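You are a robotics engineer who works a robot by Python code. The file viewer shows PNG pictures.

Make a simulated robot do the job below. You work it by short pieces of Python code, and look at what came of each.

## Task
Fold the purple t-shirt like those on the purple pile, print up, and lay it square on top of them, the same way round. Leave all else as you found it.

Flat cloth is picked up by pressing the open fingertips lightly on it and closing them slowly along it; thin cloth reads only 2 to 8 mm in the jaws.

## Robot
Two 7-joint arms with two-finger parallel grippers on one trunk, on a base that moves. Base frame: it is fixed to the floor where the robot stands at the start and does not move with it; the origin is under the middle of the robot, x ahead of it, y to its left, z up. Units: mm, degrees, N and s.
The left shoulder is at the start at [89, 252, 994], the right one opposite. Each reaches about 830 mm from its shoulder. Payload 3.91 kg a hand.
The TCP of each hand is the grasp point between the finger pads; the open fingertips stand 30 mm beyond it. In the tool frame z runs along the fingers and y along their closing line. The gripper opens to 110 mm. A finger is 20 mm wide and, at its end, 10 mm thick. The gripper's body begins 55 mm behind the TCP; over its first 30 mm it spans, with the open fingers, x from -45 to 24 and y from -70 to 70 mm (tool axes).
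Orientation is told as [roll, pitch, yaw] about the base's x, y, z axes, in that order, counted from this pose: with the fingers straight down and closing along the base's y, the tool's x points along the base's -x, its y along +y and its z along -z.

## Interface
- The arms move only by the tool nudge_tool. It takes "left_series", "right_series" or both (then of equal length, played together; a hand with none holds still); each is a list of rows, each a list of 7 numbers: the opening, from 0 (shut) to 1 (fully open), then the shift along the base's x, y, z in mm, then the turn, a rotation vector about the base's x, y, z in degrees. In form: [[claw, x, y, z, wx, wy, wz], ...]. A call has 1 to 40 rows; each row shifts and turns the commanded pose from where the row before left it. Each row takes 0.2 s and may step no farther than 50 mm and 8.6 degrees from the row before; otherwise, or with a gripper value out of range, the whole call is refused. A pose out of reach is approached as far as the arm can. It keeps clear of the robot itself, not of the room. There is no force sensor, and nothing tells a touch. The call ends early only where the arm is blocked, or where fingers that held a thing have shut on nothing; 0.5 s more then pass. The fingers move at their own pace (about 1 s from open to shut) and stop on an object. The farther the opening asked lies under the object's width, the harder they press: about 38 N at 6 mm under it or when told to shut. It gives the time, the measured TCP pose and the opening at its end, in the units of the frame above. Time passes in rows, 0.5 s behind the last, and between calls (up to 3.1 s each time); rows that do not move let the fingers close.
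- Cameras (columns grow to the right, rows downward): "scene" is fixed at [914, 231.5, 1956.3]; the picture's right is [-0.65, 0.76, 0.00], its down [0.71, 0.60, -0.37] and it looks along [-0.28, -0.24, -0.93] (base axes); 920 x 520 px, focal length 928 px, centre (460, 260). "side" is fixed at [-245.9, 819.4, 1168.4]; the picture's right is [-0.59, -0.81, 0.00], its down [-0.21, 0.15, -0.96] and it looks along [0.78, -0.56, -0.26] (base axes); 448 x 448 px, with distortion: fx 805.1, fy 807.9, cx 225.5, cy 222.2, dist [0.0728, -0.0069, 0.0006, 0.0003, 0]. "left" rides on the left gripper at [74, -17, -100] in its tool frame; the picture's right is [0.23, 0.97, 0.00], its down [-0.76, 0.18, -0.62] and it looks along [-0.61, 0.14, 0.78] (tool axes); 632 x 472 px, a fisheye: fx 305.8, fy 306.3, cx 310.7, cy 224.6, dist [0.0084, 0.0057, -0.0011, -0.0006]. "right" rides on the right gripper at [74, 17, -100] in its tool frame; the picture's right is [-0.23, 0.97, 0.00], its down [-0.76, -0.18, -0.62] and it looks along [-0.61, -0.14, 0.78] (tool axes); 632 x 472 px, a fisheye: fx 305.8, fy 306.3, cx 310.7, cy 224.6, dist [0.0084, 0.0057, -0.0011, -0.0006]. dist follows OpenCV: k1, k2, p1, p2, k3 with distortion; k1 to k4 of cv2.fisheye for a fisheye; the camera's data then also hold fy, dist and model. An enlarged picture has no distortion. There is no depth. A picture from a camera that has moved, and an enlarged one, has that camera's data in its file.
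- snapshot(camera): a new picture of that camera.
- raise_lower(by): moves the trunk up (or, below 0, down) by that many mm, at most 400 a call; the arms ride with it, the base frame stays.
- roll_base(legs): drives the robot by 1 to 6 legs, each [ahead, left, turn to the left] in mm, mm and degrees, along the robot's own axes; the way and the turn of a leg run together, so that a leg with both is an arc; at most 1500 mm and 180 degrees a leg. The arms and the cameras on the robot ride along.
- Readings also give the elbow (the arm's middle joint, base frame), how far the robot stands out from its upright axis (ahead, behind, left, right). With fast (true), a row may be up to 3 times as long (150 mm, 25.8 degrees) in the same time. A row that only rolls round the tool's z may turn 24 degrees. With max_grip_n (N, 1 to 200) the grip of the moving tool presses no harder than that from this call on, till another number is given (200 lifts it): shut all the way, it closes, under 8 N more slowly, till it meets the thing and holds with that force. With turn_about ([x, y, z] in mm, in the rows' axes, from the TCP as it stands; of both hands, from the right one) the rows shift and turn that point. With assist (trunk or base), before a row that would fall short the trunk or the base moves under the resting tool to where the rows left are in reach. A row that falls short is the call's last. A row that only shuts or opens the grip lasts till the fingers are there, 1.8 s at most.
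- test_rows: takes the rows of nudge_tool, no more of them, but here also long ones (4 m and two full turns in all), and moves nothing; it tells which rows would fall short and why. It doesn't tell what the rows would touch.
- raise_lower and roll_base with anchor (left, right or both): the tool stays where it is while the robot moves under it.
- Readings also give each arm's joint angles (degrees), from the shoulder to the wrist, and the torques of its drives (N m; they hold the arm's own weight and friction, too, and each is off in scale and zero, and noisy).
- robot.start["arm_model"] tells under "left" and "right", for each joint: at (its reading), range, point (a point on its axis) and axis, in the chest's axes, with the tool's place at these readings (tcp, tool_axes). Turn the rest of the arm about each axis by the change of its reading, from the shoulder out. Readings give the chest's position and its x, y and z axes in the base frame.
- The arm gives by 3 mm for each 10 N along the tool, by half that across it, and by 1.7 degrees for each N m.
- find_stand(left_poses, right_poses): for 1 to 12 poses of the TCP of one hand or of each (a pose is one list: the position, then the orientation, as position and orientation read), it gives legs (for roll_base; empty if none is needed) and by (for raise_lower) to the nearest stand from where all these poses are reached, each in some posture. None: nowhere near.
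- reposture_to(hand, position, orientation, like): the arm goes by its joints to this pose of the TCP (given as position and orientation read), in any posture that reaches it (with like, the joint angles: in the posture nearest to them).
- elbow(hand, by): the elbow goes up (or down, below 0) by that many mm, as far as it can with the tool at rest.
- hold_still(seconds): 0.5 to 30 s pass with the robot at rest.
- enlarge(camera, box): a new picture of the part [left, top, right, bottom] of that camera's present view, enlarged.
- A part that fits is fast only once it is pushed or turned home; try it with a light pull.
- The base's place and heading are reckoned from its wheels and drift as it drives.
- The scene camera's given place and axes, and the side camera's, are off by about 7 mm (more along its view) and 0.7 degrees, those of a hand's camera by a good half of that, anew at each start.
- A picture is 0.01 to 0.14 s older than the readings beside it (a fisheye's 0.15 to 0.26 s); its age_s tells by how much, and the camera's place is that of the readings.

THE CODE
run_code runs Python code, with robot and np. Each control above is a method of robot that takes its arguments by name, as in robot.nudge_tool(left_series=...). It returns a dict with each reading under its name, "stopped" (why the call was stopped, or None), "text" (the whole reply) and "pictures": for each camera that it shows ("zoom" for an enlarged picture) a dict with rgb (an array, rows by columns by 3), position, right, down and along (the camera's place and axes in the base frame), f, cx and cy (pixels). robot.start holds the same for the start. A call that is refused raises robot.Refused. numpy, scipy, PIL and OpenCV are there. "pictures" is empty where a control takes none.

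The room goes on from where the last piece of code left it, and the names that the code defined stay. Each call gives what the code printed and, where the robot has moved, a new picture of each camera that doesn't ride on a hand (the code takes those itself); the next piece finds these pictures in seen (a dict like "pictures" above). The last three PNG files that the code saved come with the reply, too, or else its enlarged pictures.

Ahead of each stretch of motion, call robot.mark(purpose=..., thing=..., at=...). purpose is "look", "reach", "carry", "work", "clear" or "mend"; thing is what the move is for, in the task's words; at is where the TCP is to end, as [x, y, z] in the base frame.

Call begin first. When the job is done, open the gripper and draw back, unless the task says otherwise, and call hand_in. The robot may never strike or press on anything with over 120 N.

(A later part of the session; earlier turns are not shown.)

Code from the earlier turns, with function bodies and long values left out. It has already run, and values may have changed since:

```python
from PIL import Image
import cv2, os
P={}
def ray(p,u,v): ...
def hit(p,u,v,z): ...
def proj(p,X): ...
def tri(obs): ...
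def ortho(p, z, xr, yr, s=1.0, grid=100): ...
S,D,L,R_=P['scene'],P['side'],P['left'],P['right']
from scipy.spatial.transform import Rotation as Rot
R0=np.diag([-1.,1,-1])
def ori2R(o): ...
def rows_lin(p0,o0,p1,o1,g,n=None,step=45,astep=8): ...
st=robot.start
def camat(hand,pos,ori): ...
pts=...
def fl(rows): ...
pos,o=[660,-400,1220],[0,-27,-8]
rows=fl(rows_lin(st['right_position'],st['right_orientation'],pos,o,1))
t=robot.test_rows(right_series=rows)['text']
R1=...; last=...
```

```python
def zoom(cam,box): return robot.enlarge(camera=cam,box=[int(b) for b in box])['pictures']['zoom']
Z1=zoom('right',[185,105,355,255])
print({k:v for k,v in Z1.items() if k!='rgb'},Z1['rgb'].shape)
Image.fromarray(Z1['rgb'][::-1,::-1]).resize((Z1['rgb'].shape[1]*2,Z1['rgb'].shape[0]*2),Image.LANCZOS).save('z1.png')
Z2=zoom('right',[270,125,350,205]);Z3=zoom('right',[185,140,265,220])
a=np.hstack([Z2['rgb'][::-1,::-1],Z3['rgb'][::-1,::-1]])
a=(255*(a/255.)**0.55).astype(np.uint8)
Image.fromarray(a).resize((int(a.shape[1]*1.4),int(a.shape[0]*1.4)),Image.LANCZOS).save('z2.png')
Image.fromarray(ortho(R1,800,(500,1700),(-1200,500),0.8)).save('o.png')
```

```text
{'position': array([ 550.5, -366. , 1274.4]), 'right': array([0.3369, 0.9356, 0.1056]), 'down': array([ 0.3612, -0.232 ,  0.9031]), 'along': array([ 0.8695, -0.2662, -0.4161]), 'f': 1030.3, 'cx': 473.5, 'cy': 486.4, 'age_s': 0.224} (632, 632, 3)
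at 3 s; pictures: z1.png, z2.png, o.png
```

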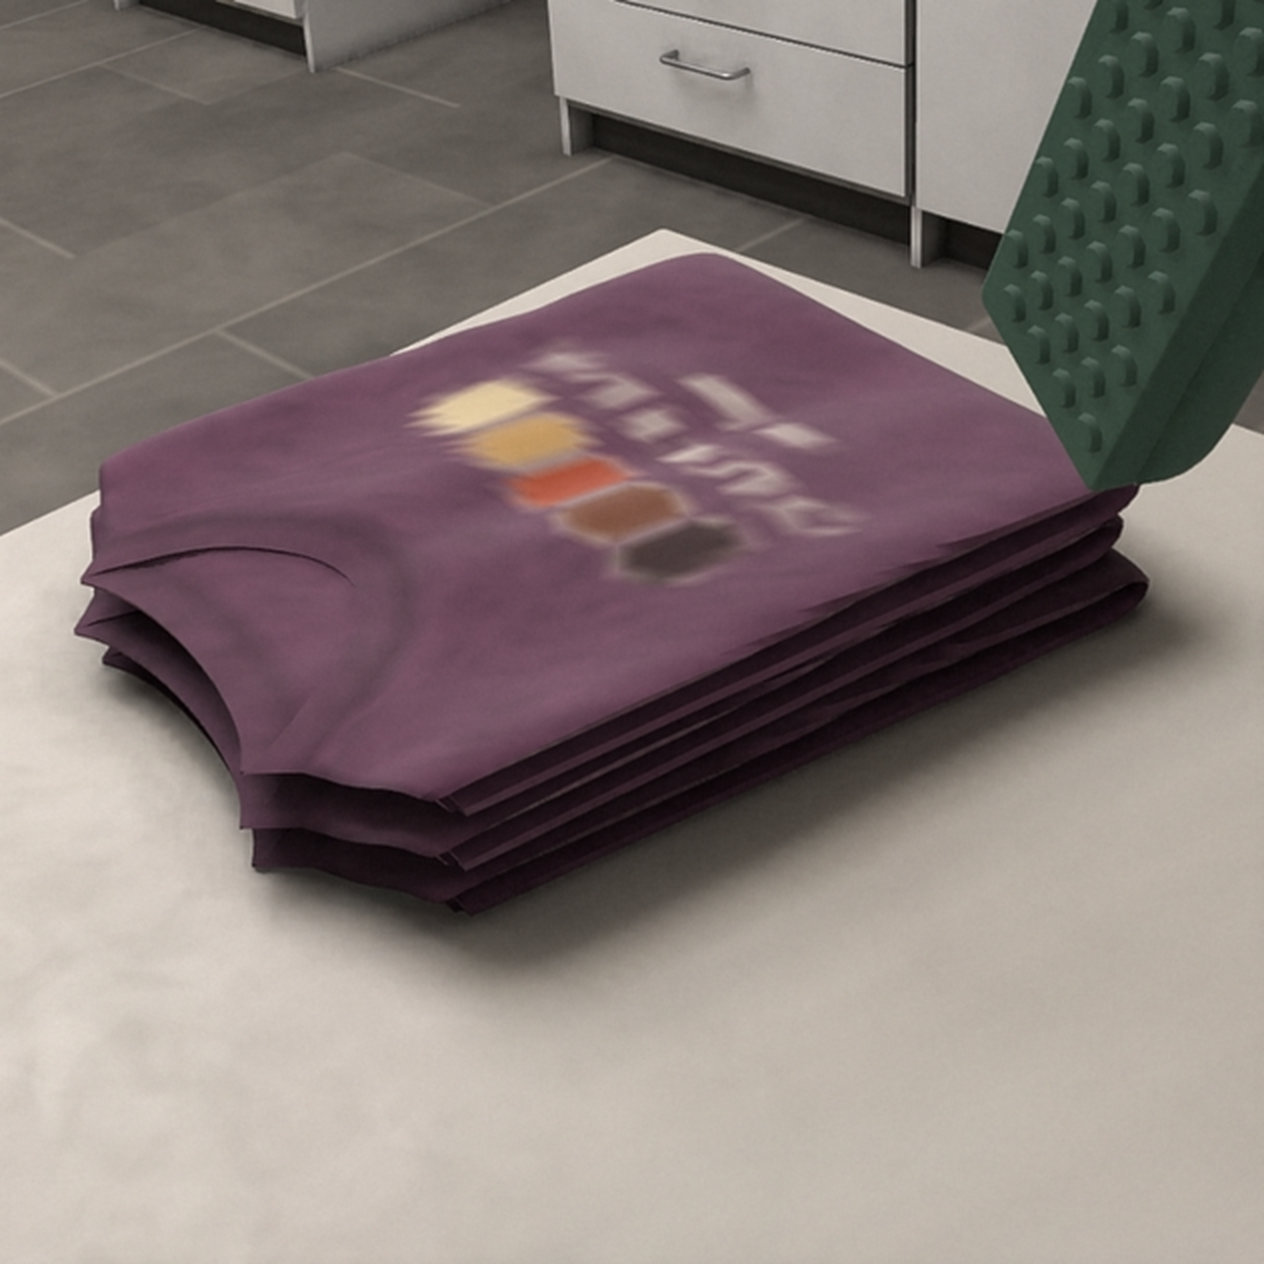

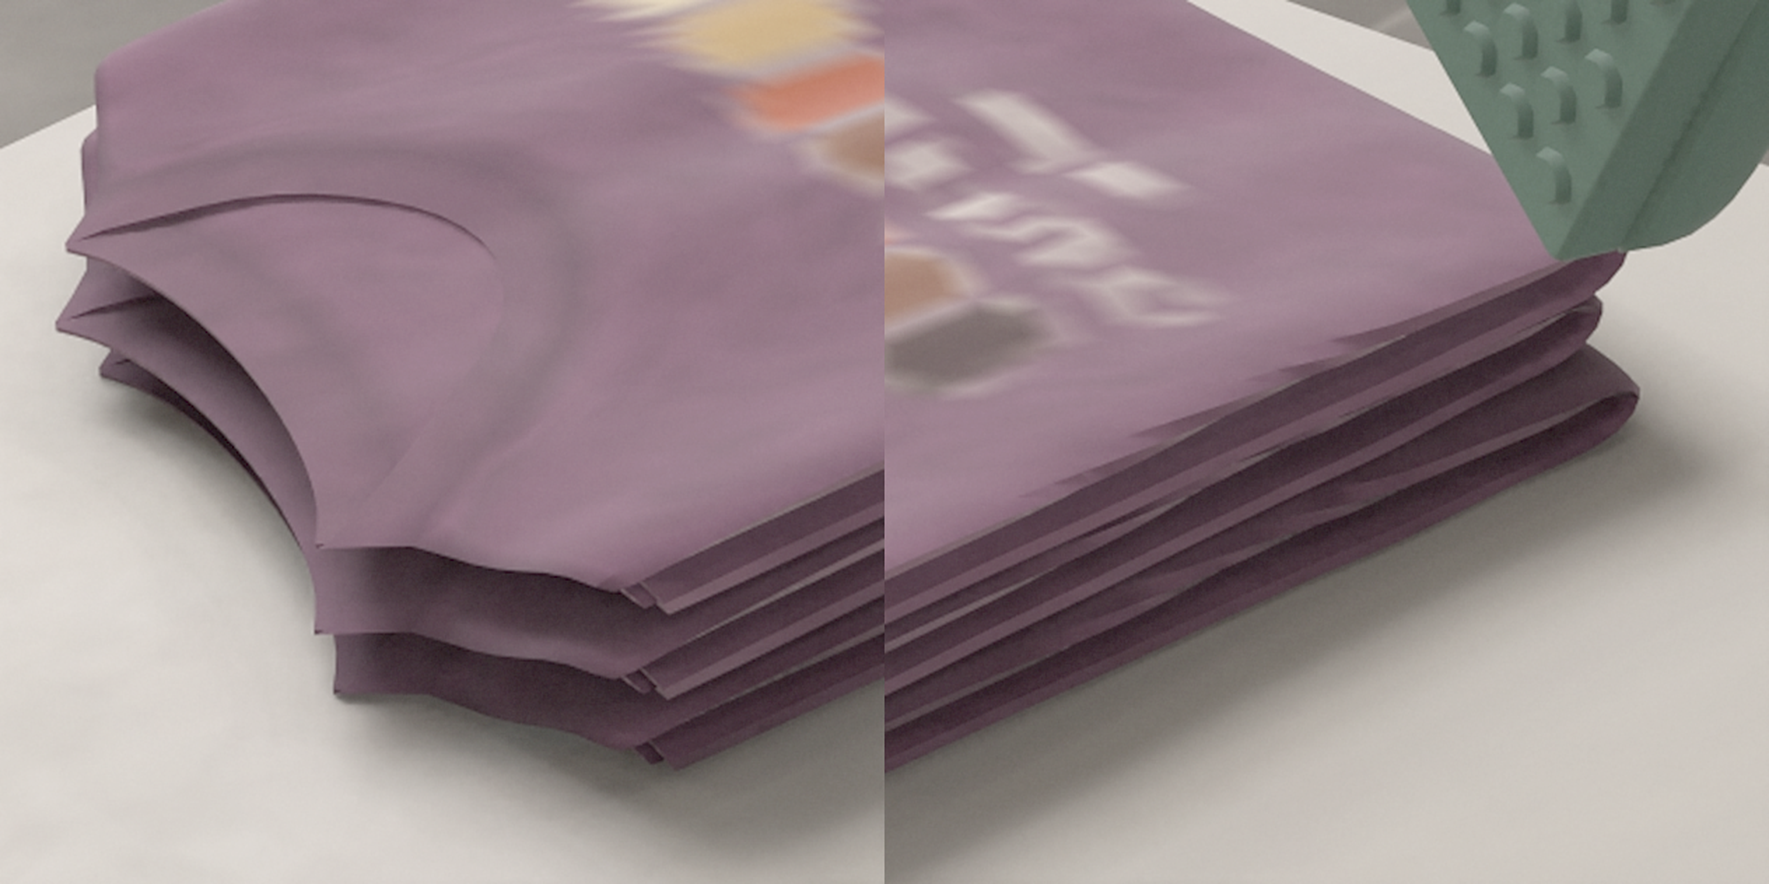

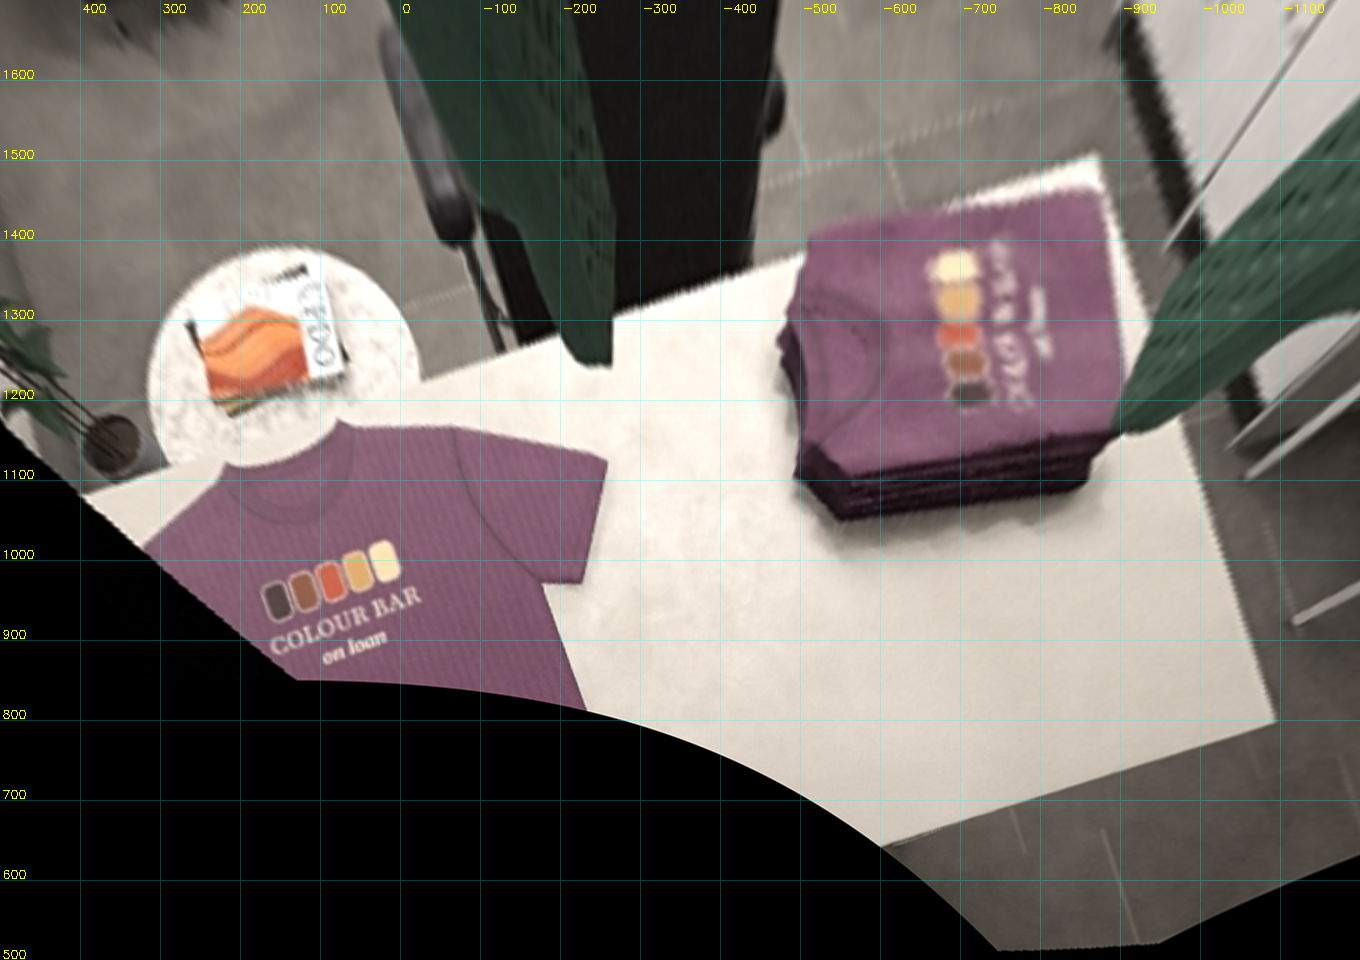

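```python
ZL=zoom('left',[0,260,90,370])
def zz(u,v,s=2): return (Z1,631.5-u/s,631.5-v/s)
Image.fromarray(ZL['rgb']).resize((1264,1264),Image.LANCZOS).save('z1.png')
print('top near neck tip',tri([zz(243,772),(ZL,130,254)]))
print('top far neck tip',tri([zz(81,580),(ZL,276,343)]))
print('mid near',tri([zz(241,827),(ZL,165,229)]),'mid far',tri([zz(75,631),(ZL,305,320)]))
print('bot near',tri([zz(254,868),(ZL,193,207)]),'bot far',tri([zz(103,660),(ZL,319,297)]))
Z4=zoom('right',[400,0,632,140])
Image.fromarray(ortho(Z4,802,(800,1300),(-320,380),1.6,50)).save('o2.png')
Image.fromarray(ortho(Z1,850,(950,1450),(-950,-400),2,50)).save('o.png')
```

```text
top near neck tip (array([1093. , -488.4,  848. ]), [np.float64(1.6), np.float64(1.6)])
top far neck tip (array([1234.5, -467.6,  849.6]), [np.float64(0.9), np.float64(0.9)])
mid near (array([1090.1, -484.4,  828.6]), [np.float64(1.8), np.float64(1.8)]) mid far (array([1230.7, -461.2,  830.4]), [np.float64(0.8), np.float64(0.8)])
bot near (array([1092. , -487.2,  808.6]), [np.float64(1.9), np.float64(1.9)]) bot far (array([1234.7, -471. ,  809.8]), [np.float64(2.0), np.float64(2.0)])
at 3 s; pictures: z1.png, o2.png, o.png
```

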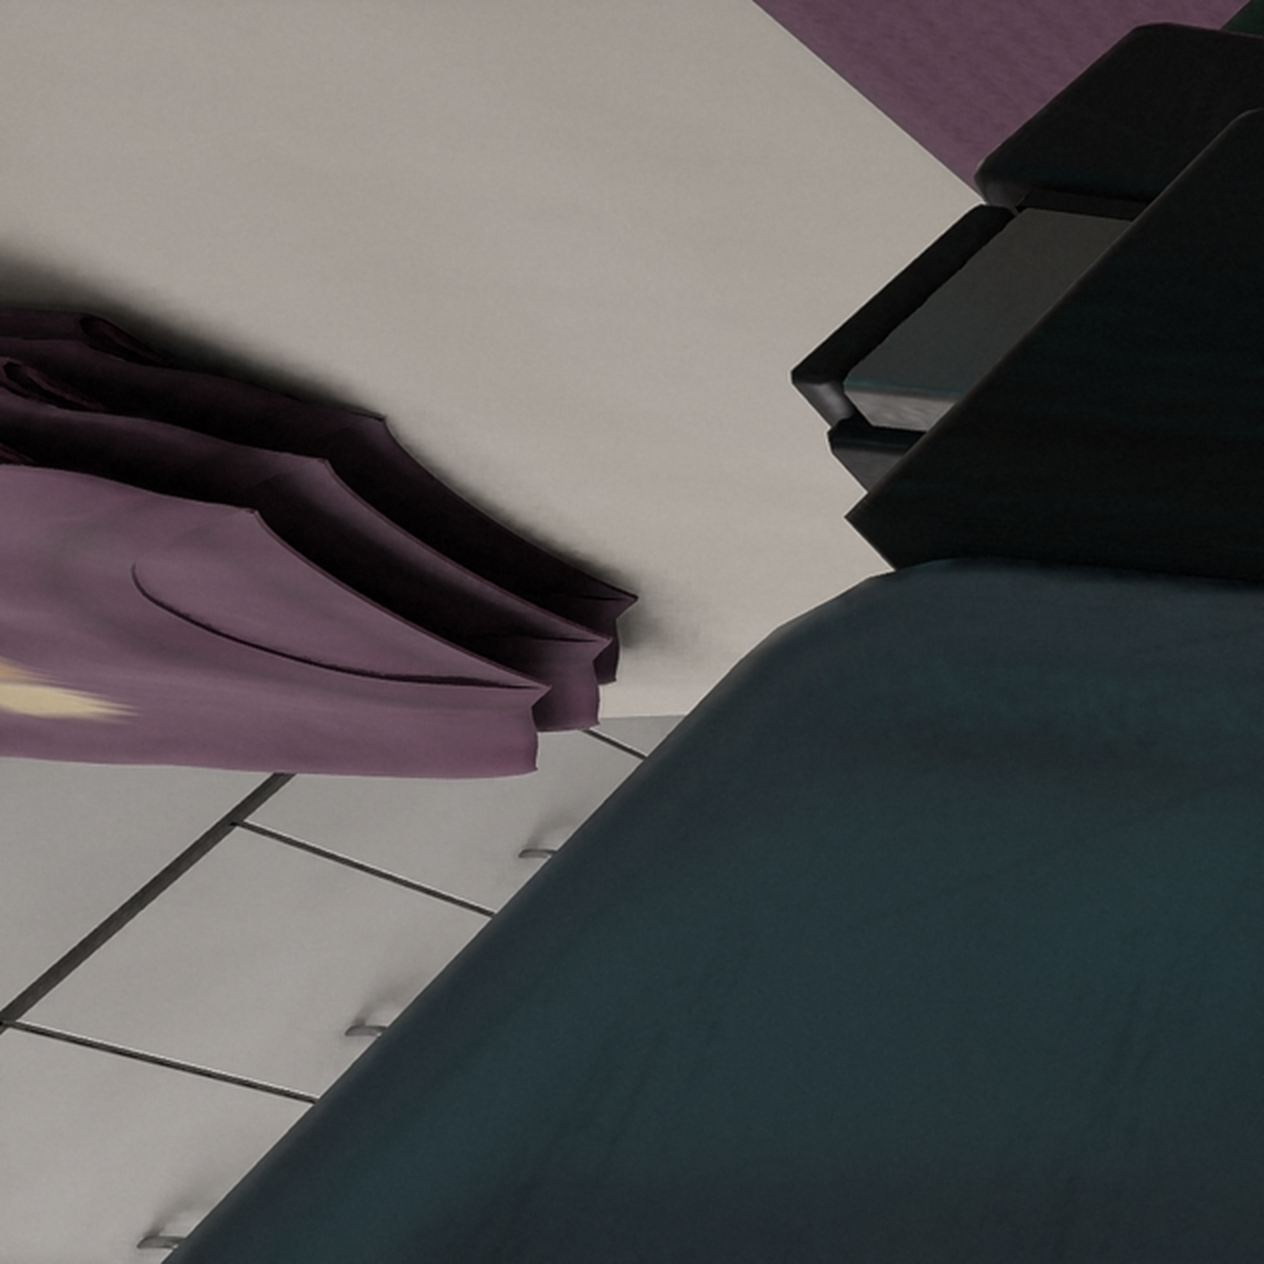

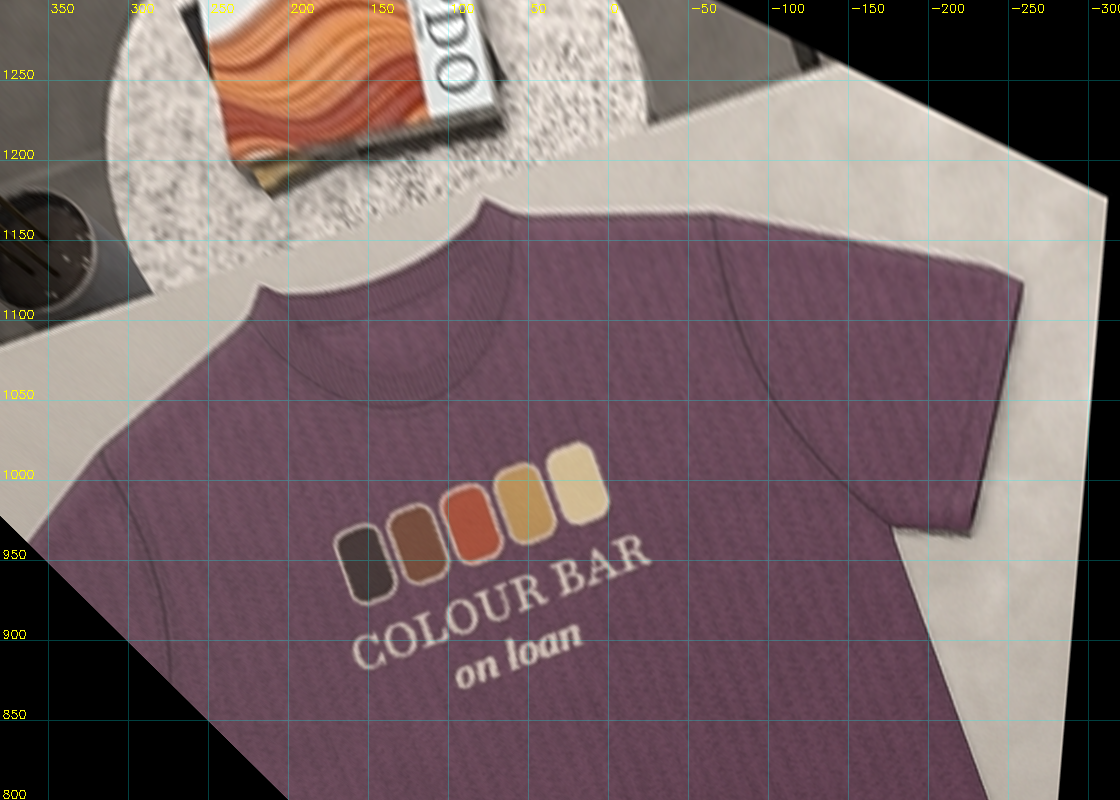

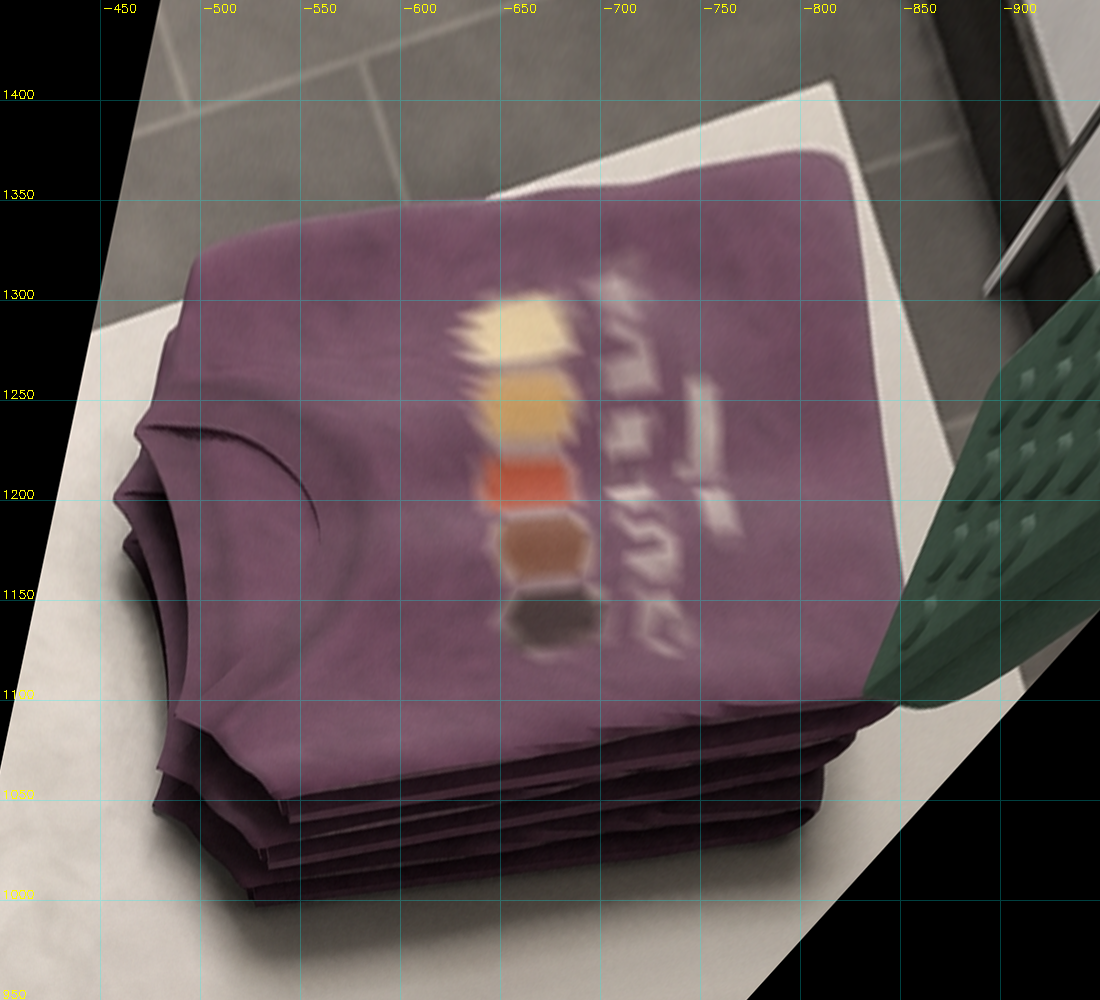

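```python
ims=[ortho(p,0,(-800,2600),(-2800,2400),0.17,500) for p in (L,R_,R1,D)]
tc=np.array([[320,460],[1030,684],[1510,-870],[797,-1093]])
for im in ims:
    q=np.stack([(2400-tc[:,1])*.17,(2600-tc[:,0])*.17],1).astype(np.int32)
    cv2.polylines(im,[q],True,(255,0,0),1)
Image.fromarray(np.vstack([np.hstack(ims[:2]),np.hstack(ims[2:])])).save('o.png')
print('foot',hit(S,600,215,0),hit(S,590,245,0))
ZA=zoom('left',[440,0,632,236]);Image.fromarray(ZA['rgb'][::-1,::-1]).save('z1.png')
ZB=zoom('left',[440,220,632,472]);Image.fromarray(ZB['rgb'][::-1,::-1]).save('z2.png')
```

```text
foot [  18.6213289  -104.58504045    0.        ] [ 9.36704003e+01 -7.63139074e+01 -2.27373675e-13]
at 3 s; pictures: o.png, z1.png, z2.png
```

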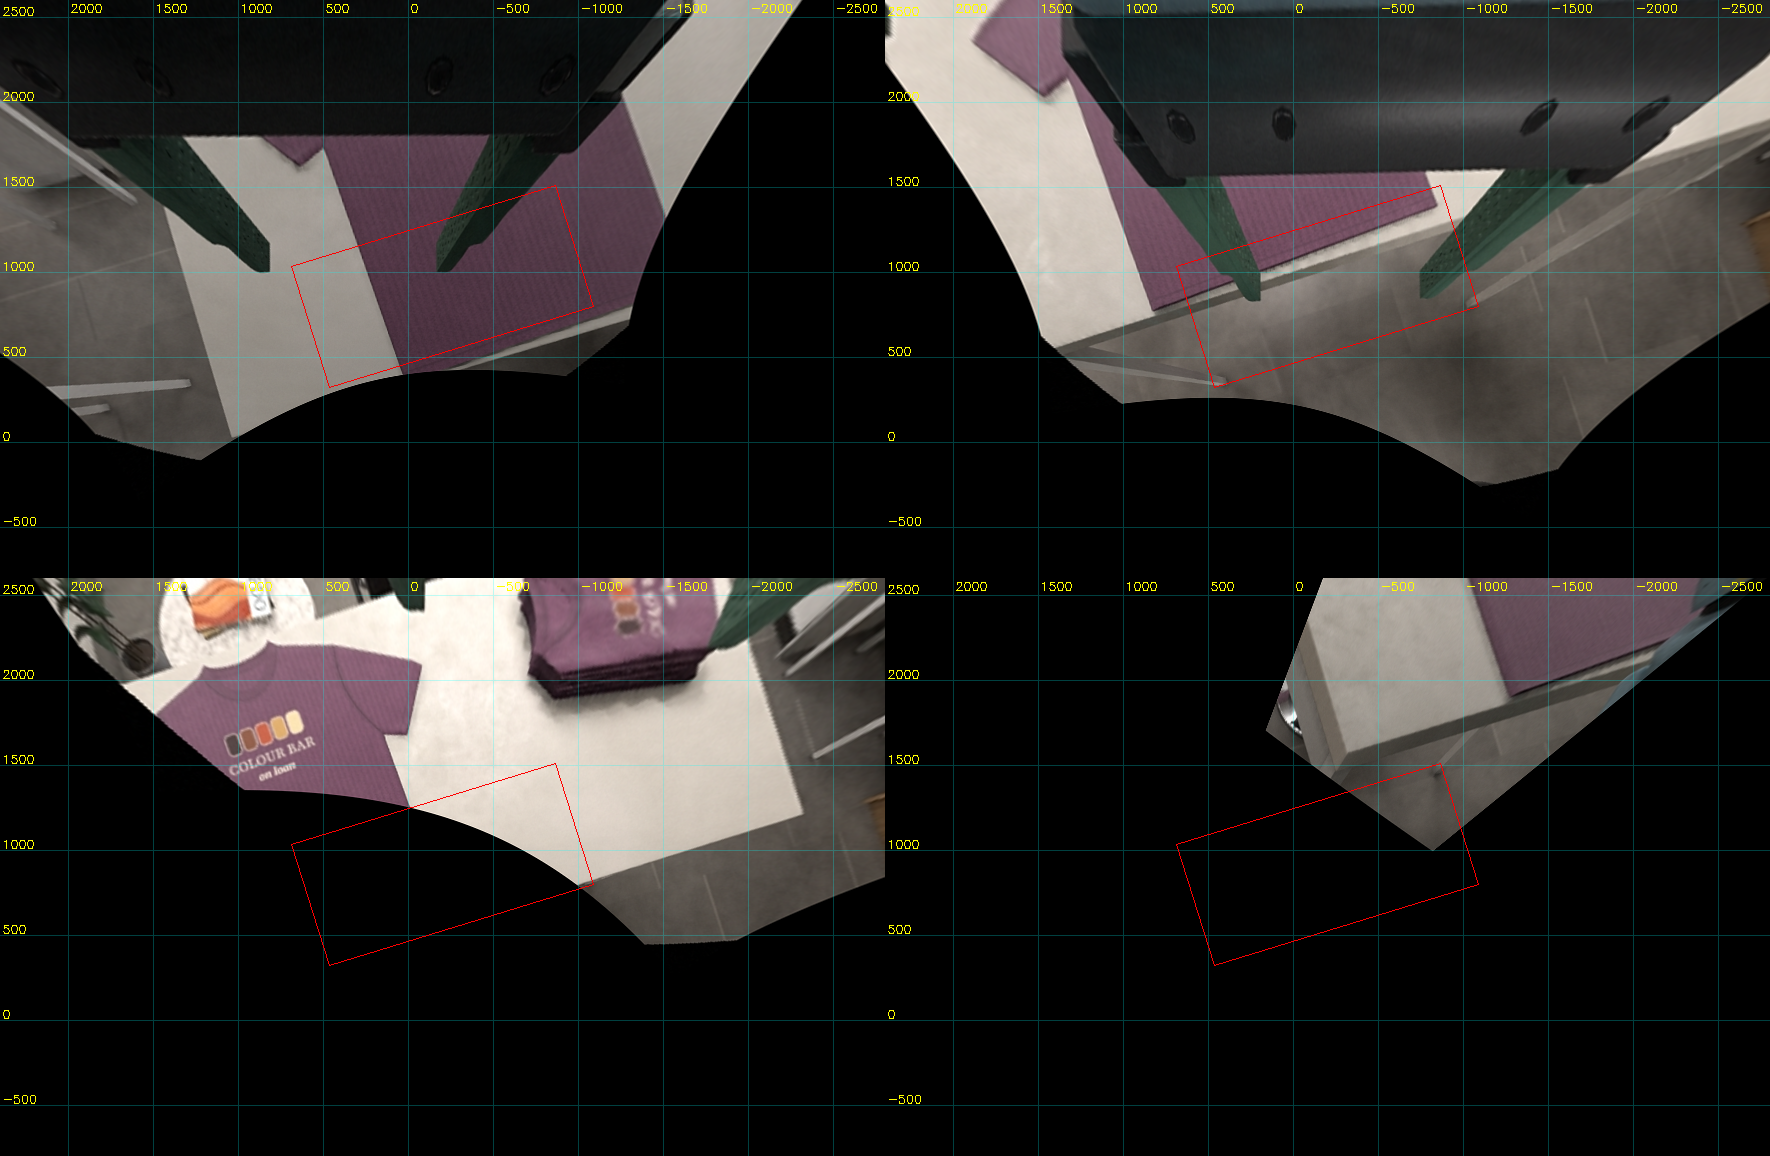

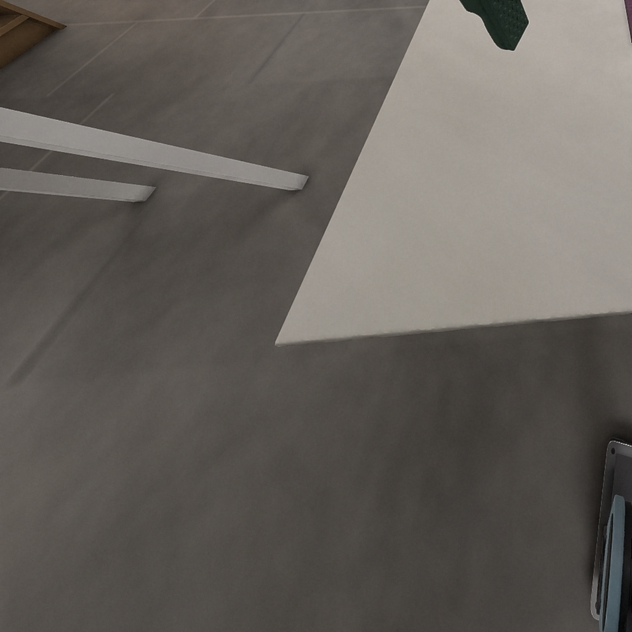

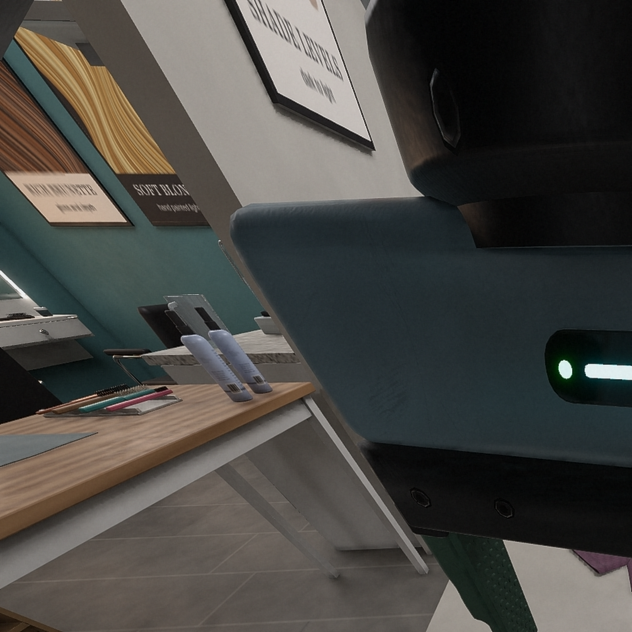

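```python
for nm,(u,v),y in [('kneeR',(590,168),-100),('kneeRfront',(575,185),-100),('hipR',(675,40),-100),('torso corner',(815,118),150),('torso corner',(815,118),110)]:
    o,d=ray(S,u,v);print(nm,(o+d*(y-o[1])/d[1]).round())
print(hit(L,1108/2,190/2,0),hit(L,988/2,548/2,0))
print(hit(ZB,631-420,631-570,0),[hit(ZB,631-312,631-383,z).round() for z in(700,750,800)],[hit(ZB,631-0,631-520,z).round() for z in(700,750,800)])
ZS=zoom('scene',[260,130,400,230]);ZS2=zoom('scene',[30,400,230,520]);ZS3=zoom('scene',[560,220,700,340])
print(ZS['rgb'].shape)
ims=[cv2.resize(z['rgb'],None,fx=.65,fy=.65,interpolation=cv2.INTER_AREA) for z in (ZS,ZS2,ZS3)]
h=max(i.shape[0] for i in ims)
Image.fromarray(np.hstack([np.pad(i,((0,h-i.shape[0]),(0,0),(0,0))) for i in ims])).save('z1.png')
ZD=zoom('side',[0,150,448,448]);Image.fromarray(ZD['rgb']).resize((ZD['rgb'].shape[1]*3,ZD['rgb'].shape[0]*3),Image.LANCZOS).save('z2.png')
```

```text
kneeR [ 157. -100.  442.]
kneeRfront [ 202. -100.  440.]
hipR [ -45. -100.  620.]
torso corner [-309.  150.  294.]
torso corner [-909.  110. -522.]
[ 347.75088435 1299.46303887    0.        ] [1426.55765309 1627.40436126    0.        ]
[1423.39679564 1651.07628196    0.        ] [array([1993., 2294.,  700.]), array([1810., 2050.,  750.]), array([1626., 1805.,  800.])] [array([ 733., 1944.,  700.]), array([ 698., 1740.,  750.]), array([ 663., 1537.,  800.])]
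(520, 920, 3)
at 3 s; pictures: z1.png, z2.png
```

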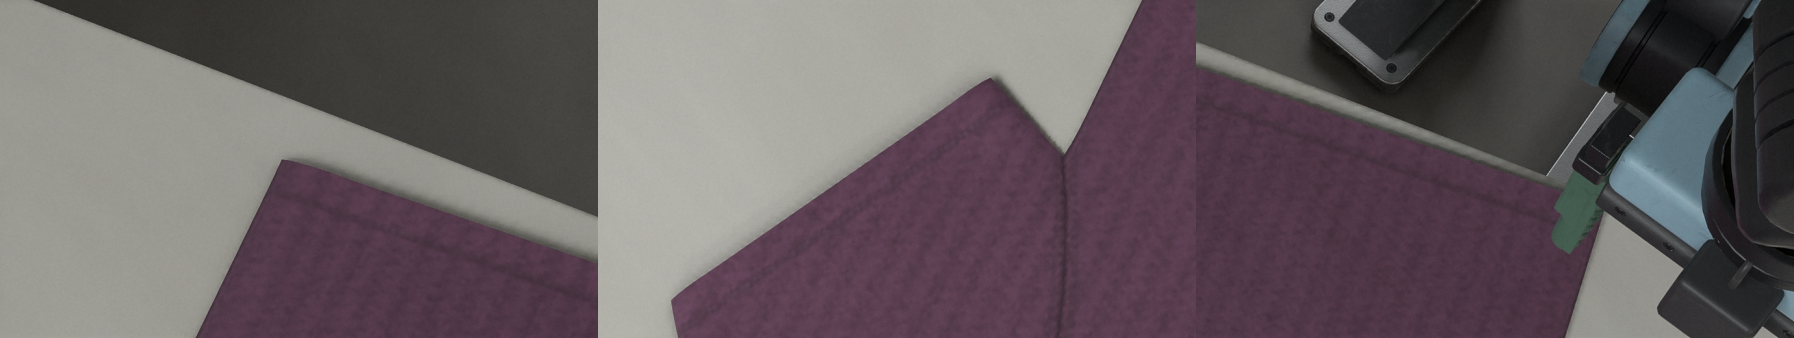

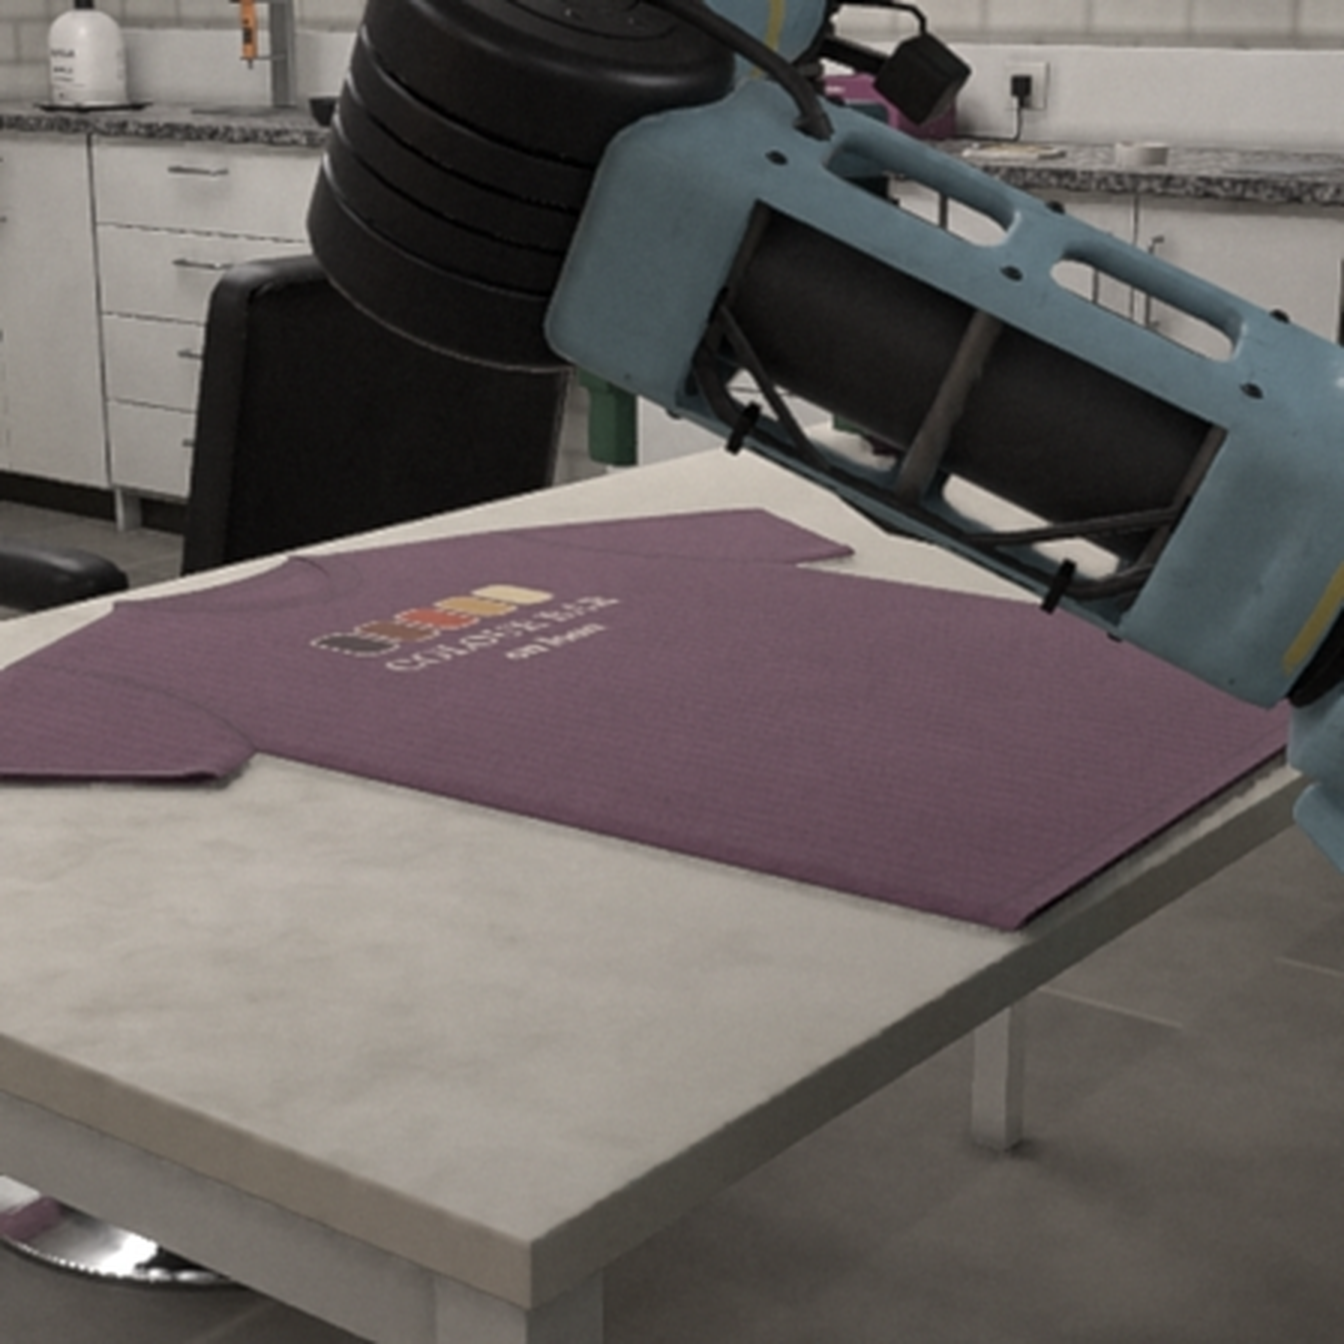

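```python
from scipy.optimize import least_squares
def adj(p,c):
    q=dict(p);M=Rot.from_rotvec(c[3:6],degrees=True).as_matrix()
    q['position']=np.array(p['position'])+c[:3]
    for k in('right','down','along'):q[k]=M@np.array(p[k])
    return q
def axes(p): return np.stack([p['right'],p['down'],p['along']],1)
def adjm(p,c):  # correction in camera's own axes
    A=axes(p);return adj(p,np.r_[A@c[:3],A@c[3:6]])
r1=lambda U,V:(632-U/2,472-V/2)
z1=lambda U,V:(632-U/2,632-V/2)
def o2(c,r):  # from ortho picture of Z4
    return tuple(proj(Z4,[1300-r/1.6,380-c/1.6,802]))
OBS=[('S',S,{'hemR':(325,178),'apR':(189,456),'siR':(163,428),'soR':(50,506),'NL':(898,378)}),
('D',D,{'hemL':(339.3,309),'apL':(85,250.7),'apR':(266.7,189),'siR':(284.3,183.7),'soR':(253.3,169.7),'NL':(178.3,414.3),'nL':(38,201),'nR':(97,185.7)}),
('L',L,{'apL':(308.5,286.5),'siL':(339,277.5),'NL':(539.5,4)}),
('L',ZL,{'p1':(128.5,255),'p2':(275,343),'p3':(164,229),'p4':(305,320),'p5':(192.5,208),'p6':(319,298)}),
('L',ZA,{'NL':(632-275,632-345)}),
('R0',R_,{'hemR':(228,279),'hemL':(543.5,120.5),'apL':(551.5,292),'siL':(571.5,278),'soL':(591,291),'NR':(53,343)}),
('R1',R1,{'NR':r1(1138,626)}),
('R1',Z4,{'nL':o2(260,285),'nR':o2(485,198),'soR':o2(1023,283),'siR':o2(970,536),'apR':o2(892,527),'shR':o2(713,213),'shL':o2(101,452)}),
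('R1',Z1,{'FR':z1(664,229),'p1':z1(243,772),'p2':z1(81,580),'p3':z1(241,827),'p4':z1(75,631),'p5':z1(254,868),'p6':z1(103,660)})]
names=sorted({n for _,_,o in OBS for n in o})
X0={}
for n in names:
    for _,p,o in OBS:
        if n in o: X0[n]=hit(p,*o[n],830 if n[0]=='p' else 800)
def cams(x,k,p):
    if k=='S':return adjm(p,x[0:6])
    if k=='D':return adjm(p,x[6:12])
    if k=='L':return adjm(p,x[12:18])
    if k=='R0':return adj(adjm(p,x[18:24]),x[24:30])
    return adj(adjm(p,x[18:24]),x[30:36])
sig=np.r_[[5]*3,[.45]*3,[5]*3,[.45]*3,[3.5]*3,[.35]*3,[2.5]*3,[.3]*3,[2.3]*3,[.2]*3,[2.3]*3,[.2]*3]
def res(x):
    X=dict(zip(names,x[37:].reshape(-1,3)));r=list(x[:36]/sig)
    for k,p,o in OBS:
        q=cams(x,k,p);s=1.0 if p['f']<1000 else 2.0
        for n,uv in o.items(): r+=list((proj(q,X[n])-uv)/s)
    for n in names:
        if n in('NL','NR','FR'): r.append((X[n][2]-x[36])/.3)
        elif n[0]!='p': r.append((X[n][2]-x[36]-4)/1.5)
    r.append(np.dot(X['NL']-X['NR'],X['FR']-X['NR'])/1630/1.)
    return np.array(r)
x0=np.r_[np.zeros(36),800,np.concatenate([X0[n] for n in names])]
sol=least_squares(res,x0);xs=sol.x
print('cost',sol.cost,'table z',xs[36]);print(xs[:36].reshape(6,6).round(2))
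X=dict(zip(names,xs[37:].reshape(-1,3)))
ev=(X['NL']-X['NR']);ev[2]=0;print('len',np.linalg.norm(ev));ev/=np.linalg.norm(ev);eu=np.array([ev[1],-ev[0],0]);print('table heading',np.degrees(np.arctan2(eu[1],eu[0])))
for n in names: print(n,X[n].round(1),'u,v',round((X[n]-X['NL'])@eu,1),round((X[n]-X['NL'])@ev,1))
cS=xs[0:6].copy();cD=xs[6:12].copy();cL=xs[12:18].copy();cR=xs[18:24].copy()
```

```text
cost 14.825580118218324 table z 796.0763915579315
[[-1.98 -2.24 -2.84  0.3  -0.12  0.47]
 [ 4.73  3.31  3.02 -0.21  0.12 -0.08]
 [ 2.83 -0.07  4.5  -0.19  0.23 -0.21]
 [-0.17  1.12 -2.1   0.    0.05  0.45]
 [ 0.08 -0.4   0.96 -0.05 -0.15 -0.09]
 [-0.83  0.46  0.7   0.21  0.09  0.04]]
len 1614.3516922696801
table heading 17.21996786556003
FR [1509.8 -864.5  796.1] u,v 746.7 -1614.5
NL [318.6 456.6 796.1] u,v 0.0 0.0
NR [  796.5 -1085.4   796. ] u,v -0.0 -1614.4
apL [811.8 305.  798.8] u,v 426.2 -290.9
apR [ 973.8 -170.1  799.7] u,v 440.3 -792.6
hemL [415.8 161.7 800. ] u,v 5.5 -310.4
hemR [ 582.3 -304.9  800.6] u,v 26.4 -805.5
nL [1137.5  239.1  799.2] u,v 717.8 -450.2
nR [1189.2   91.7  799.6] u,v 723.5 -606.3
p1 [1102.5 -485.5  843.4] u,v 469.8 -1131.9
p2 [1245.8 -464.8  844.9] u,v 612.9 -1154.6
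p3 [1099.1 -481.4  823.4] u,v 467.8 -1127.0
p4 [1242.5 -458.   825.4] u,v 611.7 -1147.1
p5 [1101.2 -483.7  803.6] u,v 469.2 -1129.9
p6 [1246.6 -467.7  804.6] u,v 612.7 -1157.6
shL [1029.   339.8  800.1] u,v 644.0 -321.9
shR [1176.2  -55.7  800.1] u,v 667.5 -743.2
siL [777.  345.7 800.2] u,v 405.0 -241.6
siR [ 970.4 -219.   800.5] u,v 422.6 -838.2
soL [867.  459.1 800.1] u,v 524.6 -159.9
soR [1125.1 -254.9  800.9] u,v 559.7 -918.3
at 3 s; pictures: none, as the robot has not moved
```

```python
Z1c=cams(xs,'R1',Z1)
pm=(X['p1']+X['p2'])/2; pw=(X['p2']-X['p1']);pw[2]=0;pw/=np.linalg.norm(pw); ps=np.array([pw[1],-pw[0],0])
print('pile neck mid',pm,'w dir',np.degrees(np.arctan2(pw[1],pw[0])))
for nm,(U,V),z in [('top sh near',(440,797),843),('top hem near',(467,813),838),('mid hem near',(466,868),818),('bot hem near',(471,913),798),('bot fold near',(1148,590),805),('mid fold near',(1123,527),825),('top fold near',(1138,492),845),('far sh',(101,470),846),('far fold',(712,253),852),('far edge',(400,352),853),('fold edge',(900,345),853),('near edge',(800,640),848),('red',(568,482),855)]:
    q=hit(Z1c,*z1(U,V),z);print(nm,q.round(),'s,w',round((q-pm)@ps),round((q-pm)@pw))
AM=st['arm_model']
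def fk(hand,q):
    m=AM[hand];T=np.eye(4);pts=[]
    for i in range(7):
        a=np.array(m['axis'][i]);a/=np.linalg.norm(a);p=np.array(m['point'][i])
        pts.append(T[:3,:3]@p+T[:3,3])
        Rm=Rot.from_rotvec(a*np.radians(q[i]-m['at'][i])).as_matrix()
        Ti=np.eye(4);Ti[:3,:3]=Rm;Ti[:3,3]=p-Rm@p;T=T@Ti
    return T[:3,:3]@m['tcp']+T[:3,3],T[:3,:3]@np.array(m['tool_axes']).T,pts
def fkw(hand,q,rd):
    C=np.array(rd['chest axes']).T;c=np.array(rd['chest position'])
    p,Rm,pts=fk(hand,q);return C@p+c,C@Rm,[C@x+c for x in pts]
p,Rm,pts=fkw('right',last['right_joint angles'],last);print(p,last['right_position']);print(Rot.from_matrix(Rm@R0).as_euler('xyz',degrees=True),np.round(pts))
def ik(hand,pos,Rt,q0,rd,wq=0.02):
    rg=np.array(AM[hand]['range'])
    def f(q):
        p,Rm,_=fkw(hand,q,rd)
        return np.r_[p-pos,3*Rot.from_matrix(Rm@Rt.T).as_rotvec(degrees=True),wq*(q-q0)]
    s=least_squares(f,np.clip(q0,rg[:,0]+1,rg[:,1]-1),bounds=(rg[:,0],rg[:,1]))
    return s.x,np.linalg.norm(s.fun[:6])
def TR(yaw,tilt=0): # tool frame: yaw about z, then lean of the fingers toward +x of the robot
    return (Rot.from_euler('y',-tilt,degrees=True)*Rot.from_euler('z',yaw,degrees=True)).as_matrix()@R0
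for hand,sg in(('left',1),('right',-1)):
  for yaw in(-90*sg,90*sg):
    q=np.array(st[hand+'_joint angles'])
    for a in np.linspace(0,yaw,5): q,e=ik(hand,np.array([550,300*sg,950]),TR(a),q,st)
    print(hand,yaw)
    for pos,t in [([600,310*sg,826],0),([600,310*sg,1090],10),([290,310*sg,830],30),([560,310*sg,826],0),([350,310*sg,1070],0),([560,310*sg,830],-25)]:
        q,e=ik(hand,np.array(pos),TR(yaw,t),q,st);print('  ',pos,t,q.round(),round(e,1),fkw(hand,q,st)[2][3].round())
```

```text
pile neck mid [1174.12604273 -475.1398045   844.16929388] w dir 8.240231678659033
top sh near [1059. -540.  843.] s,w 47 -123
top hem near [1053. -546.  838.] s,w 53 -130
mid hem near [1051. -543.  818.] s,w 50 -131
bot hem near [1052. -544.  798.] s,w 50 -130
bot fold near [1088. -845.  805.] s,w 353 -139
mid fold near [1103. -845.  825.] s,w 355 -123
top fold near [1095. -844.  845.] s,w 354 -131
far sh [1326. -494.  846.] s,w 40 147
far fold [1362. -813.  852.] s,w 362 137
far edge [1345. -642.  853.] s,w 190 145
fold edge [1231. -831.  853.] s,w 360 5
near edge [1071. -682.  848.] s,w 190 -131
red [1198. -655.  855.] s,w 182 -2
[ 658.22688218 -399.30847129 1218.32397297] [658.2, -399.0, 1218.4]
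[  0.18578104 -27.26974883  -8.2534083 ] [[  89. -182.  994.]
 [  89. -252.  994.]
 [ 159. -294. 1052.]
 [ 332. -363. 1195.]
 [ 408. -391. 1258.]
 [ 572. -387. 1387.]
 [ 597. -391. 1338.]]
left -90
   [600, 310, 826] 0 [ 165.   37. -147.  114. -108.   49. -172.] 113.7 [ 318.  440. 1148.]
   [600, 310, 1090] 10 [ 170.   47. -108.  107.  -92.   87. -172.] 158.4 [ 275.  474. 1160.]
   [290, 310, 830] 30 [ 170.   52. -136.  144.  -91.   79. -172.] 120.6 [ 262.  503. 1130.]
   [560, 310, 826] 0 [ 168.   40. -147.  120. -106.   53. -172.] 105.5 [ 305.  451. 1152.]
   [350, 310, 1070] 0 [ 148.   61.  -59.  127.  -49.  115. -172.] 76.7 [ 252.  532. 1076.]
   [560, 310, 830] -25 [ 113.   45.  -66.   98.  -84.  115. -172.] 154.2 [339. 468. 947.]
left 90
   [600, 310, 826] 0 [ 142.   45. -111.   84.  -78.   82.  -54.] 0.0 [ 337.  467. 1055.]
   [600, 310, 1090] 10 [ 164.   39. -103.   70.  -71.  102.  -59.] 0.0 [ 312.  438. 1159.]
   [290, 310, 830] 30 [101.  98. -60. 144. -84.  74. -46.] 91.8 [  78.  585. 1015.]
   [560, 310, 826] 0 [117.  51. -73.  95. -95. 100. -47.] 0.0 [317. 494. 965.]
   [350, 310, 1070] 0 [170.  65. -88. 119. -51. 115. -27.] 1.4 [ 208.  541. 1111.]
   [560, 310, 830] -25 [ 135.   39. -104.   72.  -68.  105.  -58.] 0.0 [ 362.  441. 1029.]
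right 90
   [600, -310, 826] 0 [ 165.   37. -147.  114. -108.   49. -172.] 113.5 [ 318. -440. 1148.]
   [600, -310, 1090] 10 [ 170.   47. -108.  107.  -92.   87. -172.] 158.3 [ 275. -474. 1160.]
   [290, -310, 830] 30 [ 170.   52. -136.  144.  -91.   79. -172.] 120.6 [ 262. -503. 1131.]
   [560, -310, 826] 0 [ 168.   40. -147.  120. -106.   53. -172.] 105.4 [ 306. -451. 1152.]
   [350, -310, 1070] 0 [ 148.   61.  -59.  127.  -49.  115. -172.] 76.4 [ 252. -532. 1076.]
   [560, -310, 830] -25 [ 113.   45.  -66.   98.  -84.  115. -172.] 154.1 [ 340. -468.  947.]
right -90
   [600, -310, 826] 0 [ 136.   46. -101.   84.  -83.   87.  -53.] 0.0 [ 338. -472. 1030.]
   [600, -310, 1090] 10 [158.  39. -93.  70. -77. 106. -58.] 0.0 [ 323. -440. 1140.]
   [290, -310, 830] 30 [ 170.   98. -125.  144.  -86.   84.  -45.] 91.9 [  85. -585.  966.]
   [560, -310, 826] 0 [ 149.   49. -119.   95.  -76.   78.  -49.] 0.0 [ 313. -487. 1073.]
   [350, -310, 1070] 0 [170.  65. -88. 119. -51. 115. -26.] 1.3 [ 209. -541. 1111.]
   [560, -310, 830] -25 [ 135.   39. -104.   72.  -68.  105.  -58.] 0.0 [ 362. -441. 1029.]
at 3 s; pictures: none, as the robot has not moved
```

```python
NL=X['NL'].copy()
def T2W(u,v): return (NL+u*eu+v*ev)[:2]
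Nn=(X['nL']+X['nR'])/2;Hm=(X['hemL']+X['hemR'])/2
es=(Hm-Nn);es[2]=0;Ls=np.linalg.norm(es);es/=Ls;ew=np.array([es[1],-es[0],0]);print(Ls,es,ew)
for n in ['apL','apR','hemL','hemR','nL','nR','shL','shR','siL','siR','soL','soR']: print(n,round((X[n]-Nn)@es),round((X[n]-Nn)@ew))
def rot2(a): a=np.radians(a);return np.array([[np.cos(a),-np.sin(a)],[np.sin(a),np.cos(a)]])
def leg(fr,to):
    th=to[2]-fr[2];d=rot2(-fr[2])@(np.array(to[:2])-fr[:2])
    if abs(th)>1e-6:
        h=np.radians(th)/2;d=rot2(-th/2)@d*h/np.sin(h)
    return [float(d[0]),float(d[1]),float(th)]
hd=float(np.degrees(np.arctan2(-ew[1],-ew[0])))
W1=[*T2W(-300,300),hd]
lg=leg(last['robot x, y, heading'],W1);print(W1,lg)
gA=Nn+55*es+139*ew
robot.mark(purpose='reach',thing='purple t-shirt',at=[float(gA[0]),float(gA[1]),826.])
last=robot.roll_base(legs=[lg]);print(last['text'])
def snaps(fn='h.png'):
    a=robot.snapshot(camera='left')['pictures']['left'];b=robot.snapshot(camera='right')['pictures']['right']
    Image.fromarray(np.hstack([a['rgb'][::-1,::-1],b['rgb'][::-1,::-1]])).resize((1896,708),Image.LANCZOS).save(fn)
    return a,b
L2,R2=snaps()
```

```text
705.3365201906437 [-0.9418767  -0.33595874  0.        ] [-0.33595874  0.9418767   0.        ]
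apL 284 250
apR 291 -252
hemL 705 248
hemR 705 -248
nL 0 78
nR 0 -78
shL 68 209
shR 62 -213
siL 303 300
siR 311 -297
soL 180 376
soR 177 -383
[np.float64(-56.75108168313258), np.float64(654.346815547343), -70.3691512470653] [-451.42689204849046, 533.676096890159, -70.3691512470653]
time: 8.1
left_position: [330.1, 279.4, 1024.6]
left_orientation: [0.1, 0.2, -68.5]
left_finger_gap: 110.2
left_joint angles: [157.6, 43.0, -95.2, 96.0, -65.0, 104.0, -125.3]
left_joint torques: [10.3, -1.76, 6.45, -2.42, -0.07, 0.02, 0.24]
left_elbow: [469.0, 540.1, 1128.9]
right_position: [-199.6, -95.1, 1219.7]
right_orientation: [0.3, -27.4, -76.5]
right_finger_gap: 110.2
right_joint angles: [166.1, 24.6, -93.9, 25.6, -89.8, 101.2, -172.3]
right_joint torques: [17.17, -5.76, 2.98, 0.13, 0.03, -0.74, -0.02]
right_elbow: [-287.0, 221.0, 1195.1]
trunk travel left (down, up): [-253.0, 261.0]
robot x, y, heading: [-73.2, 663.6, -68.2]
stands out: [690.0, 320.0, 530.0, 470.0]
chest position: [-45.6, 596.4, 1005.8]
chest axes: [[0.2995, -0.7512, -0.5882], [0.9288, 0.3706, -0.0004], [0.2182, -0.5462, 0.8087]]
cut short: leg 1
at 8 s; pictures: scene, side, h.png
```

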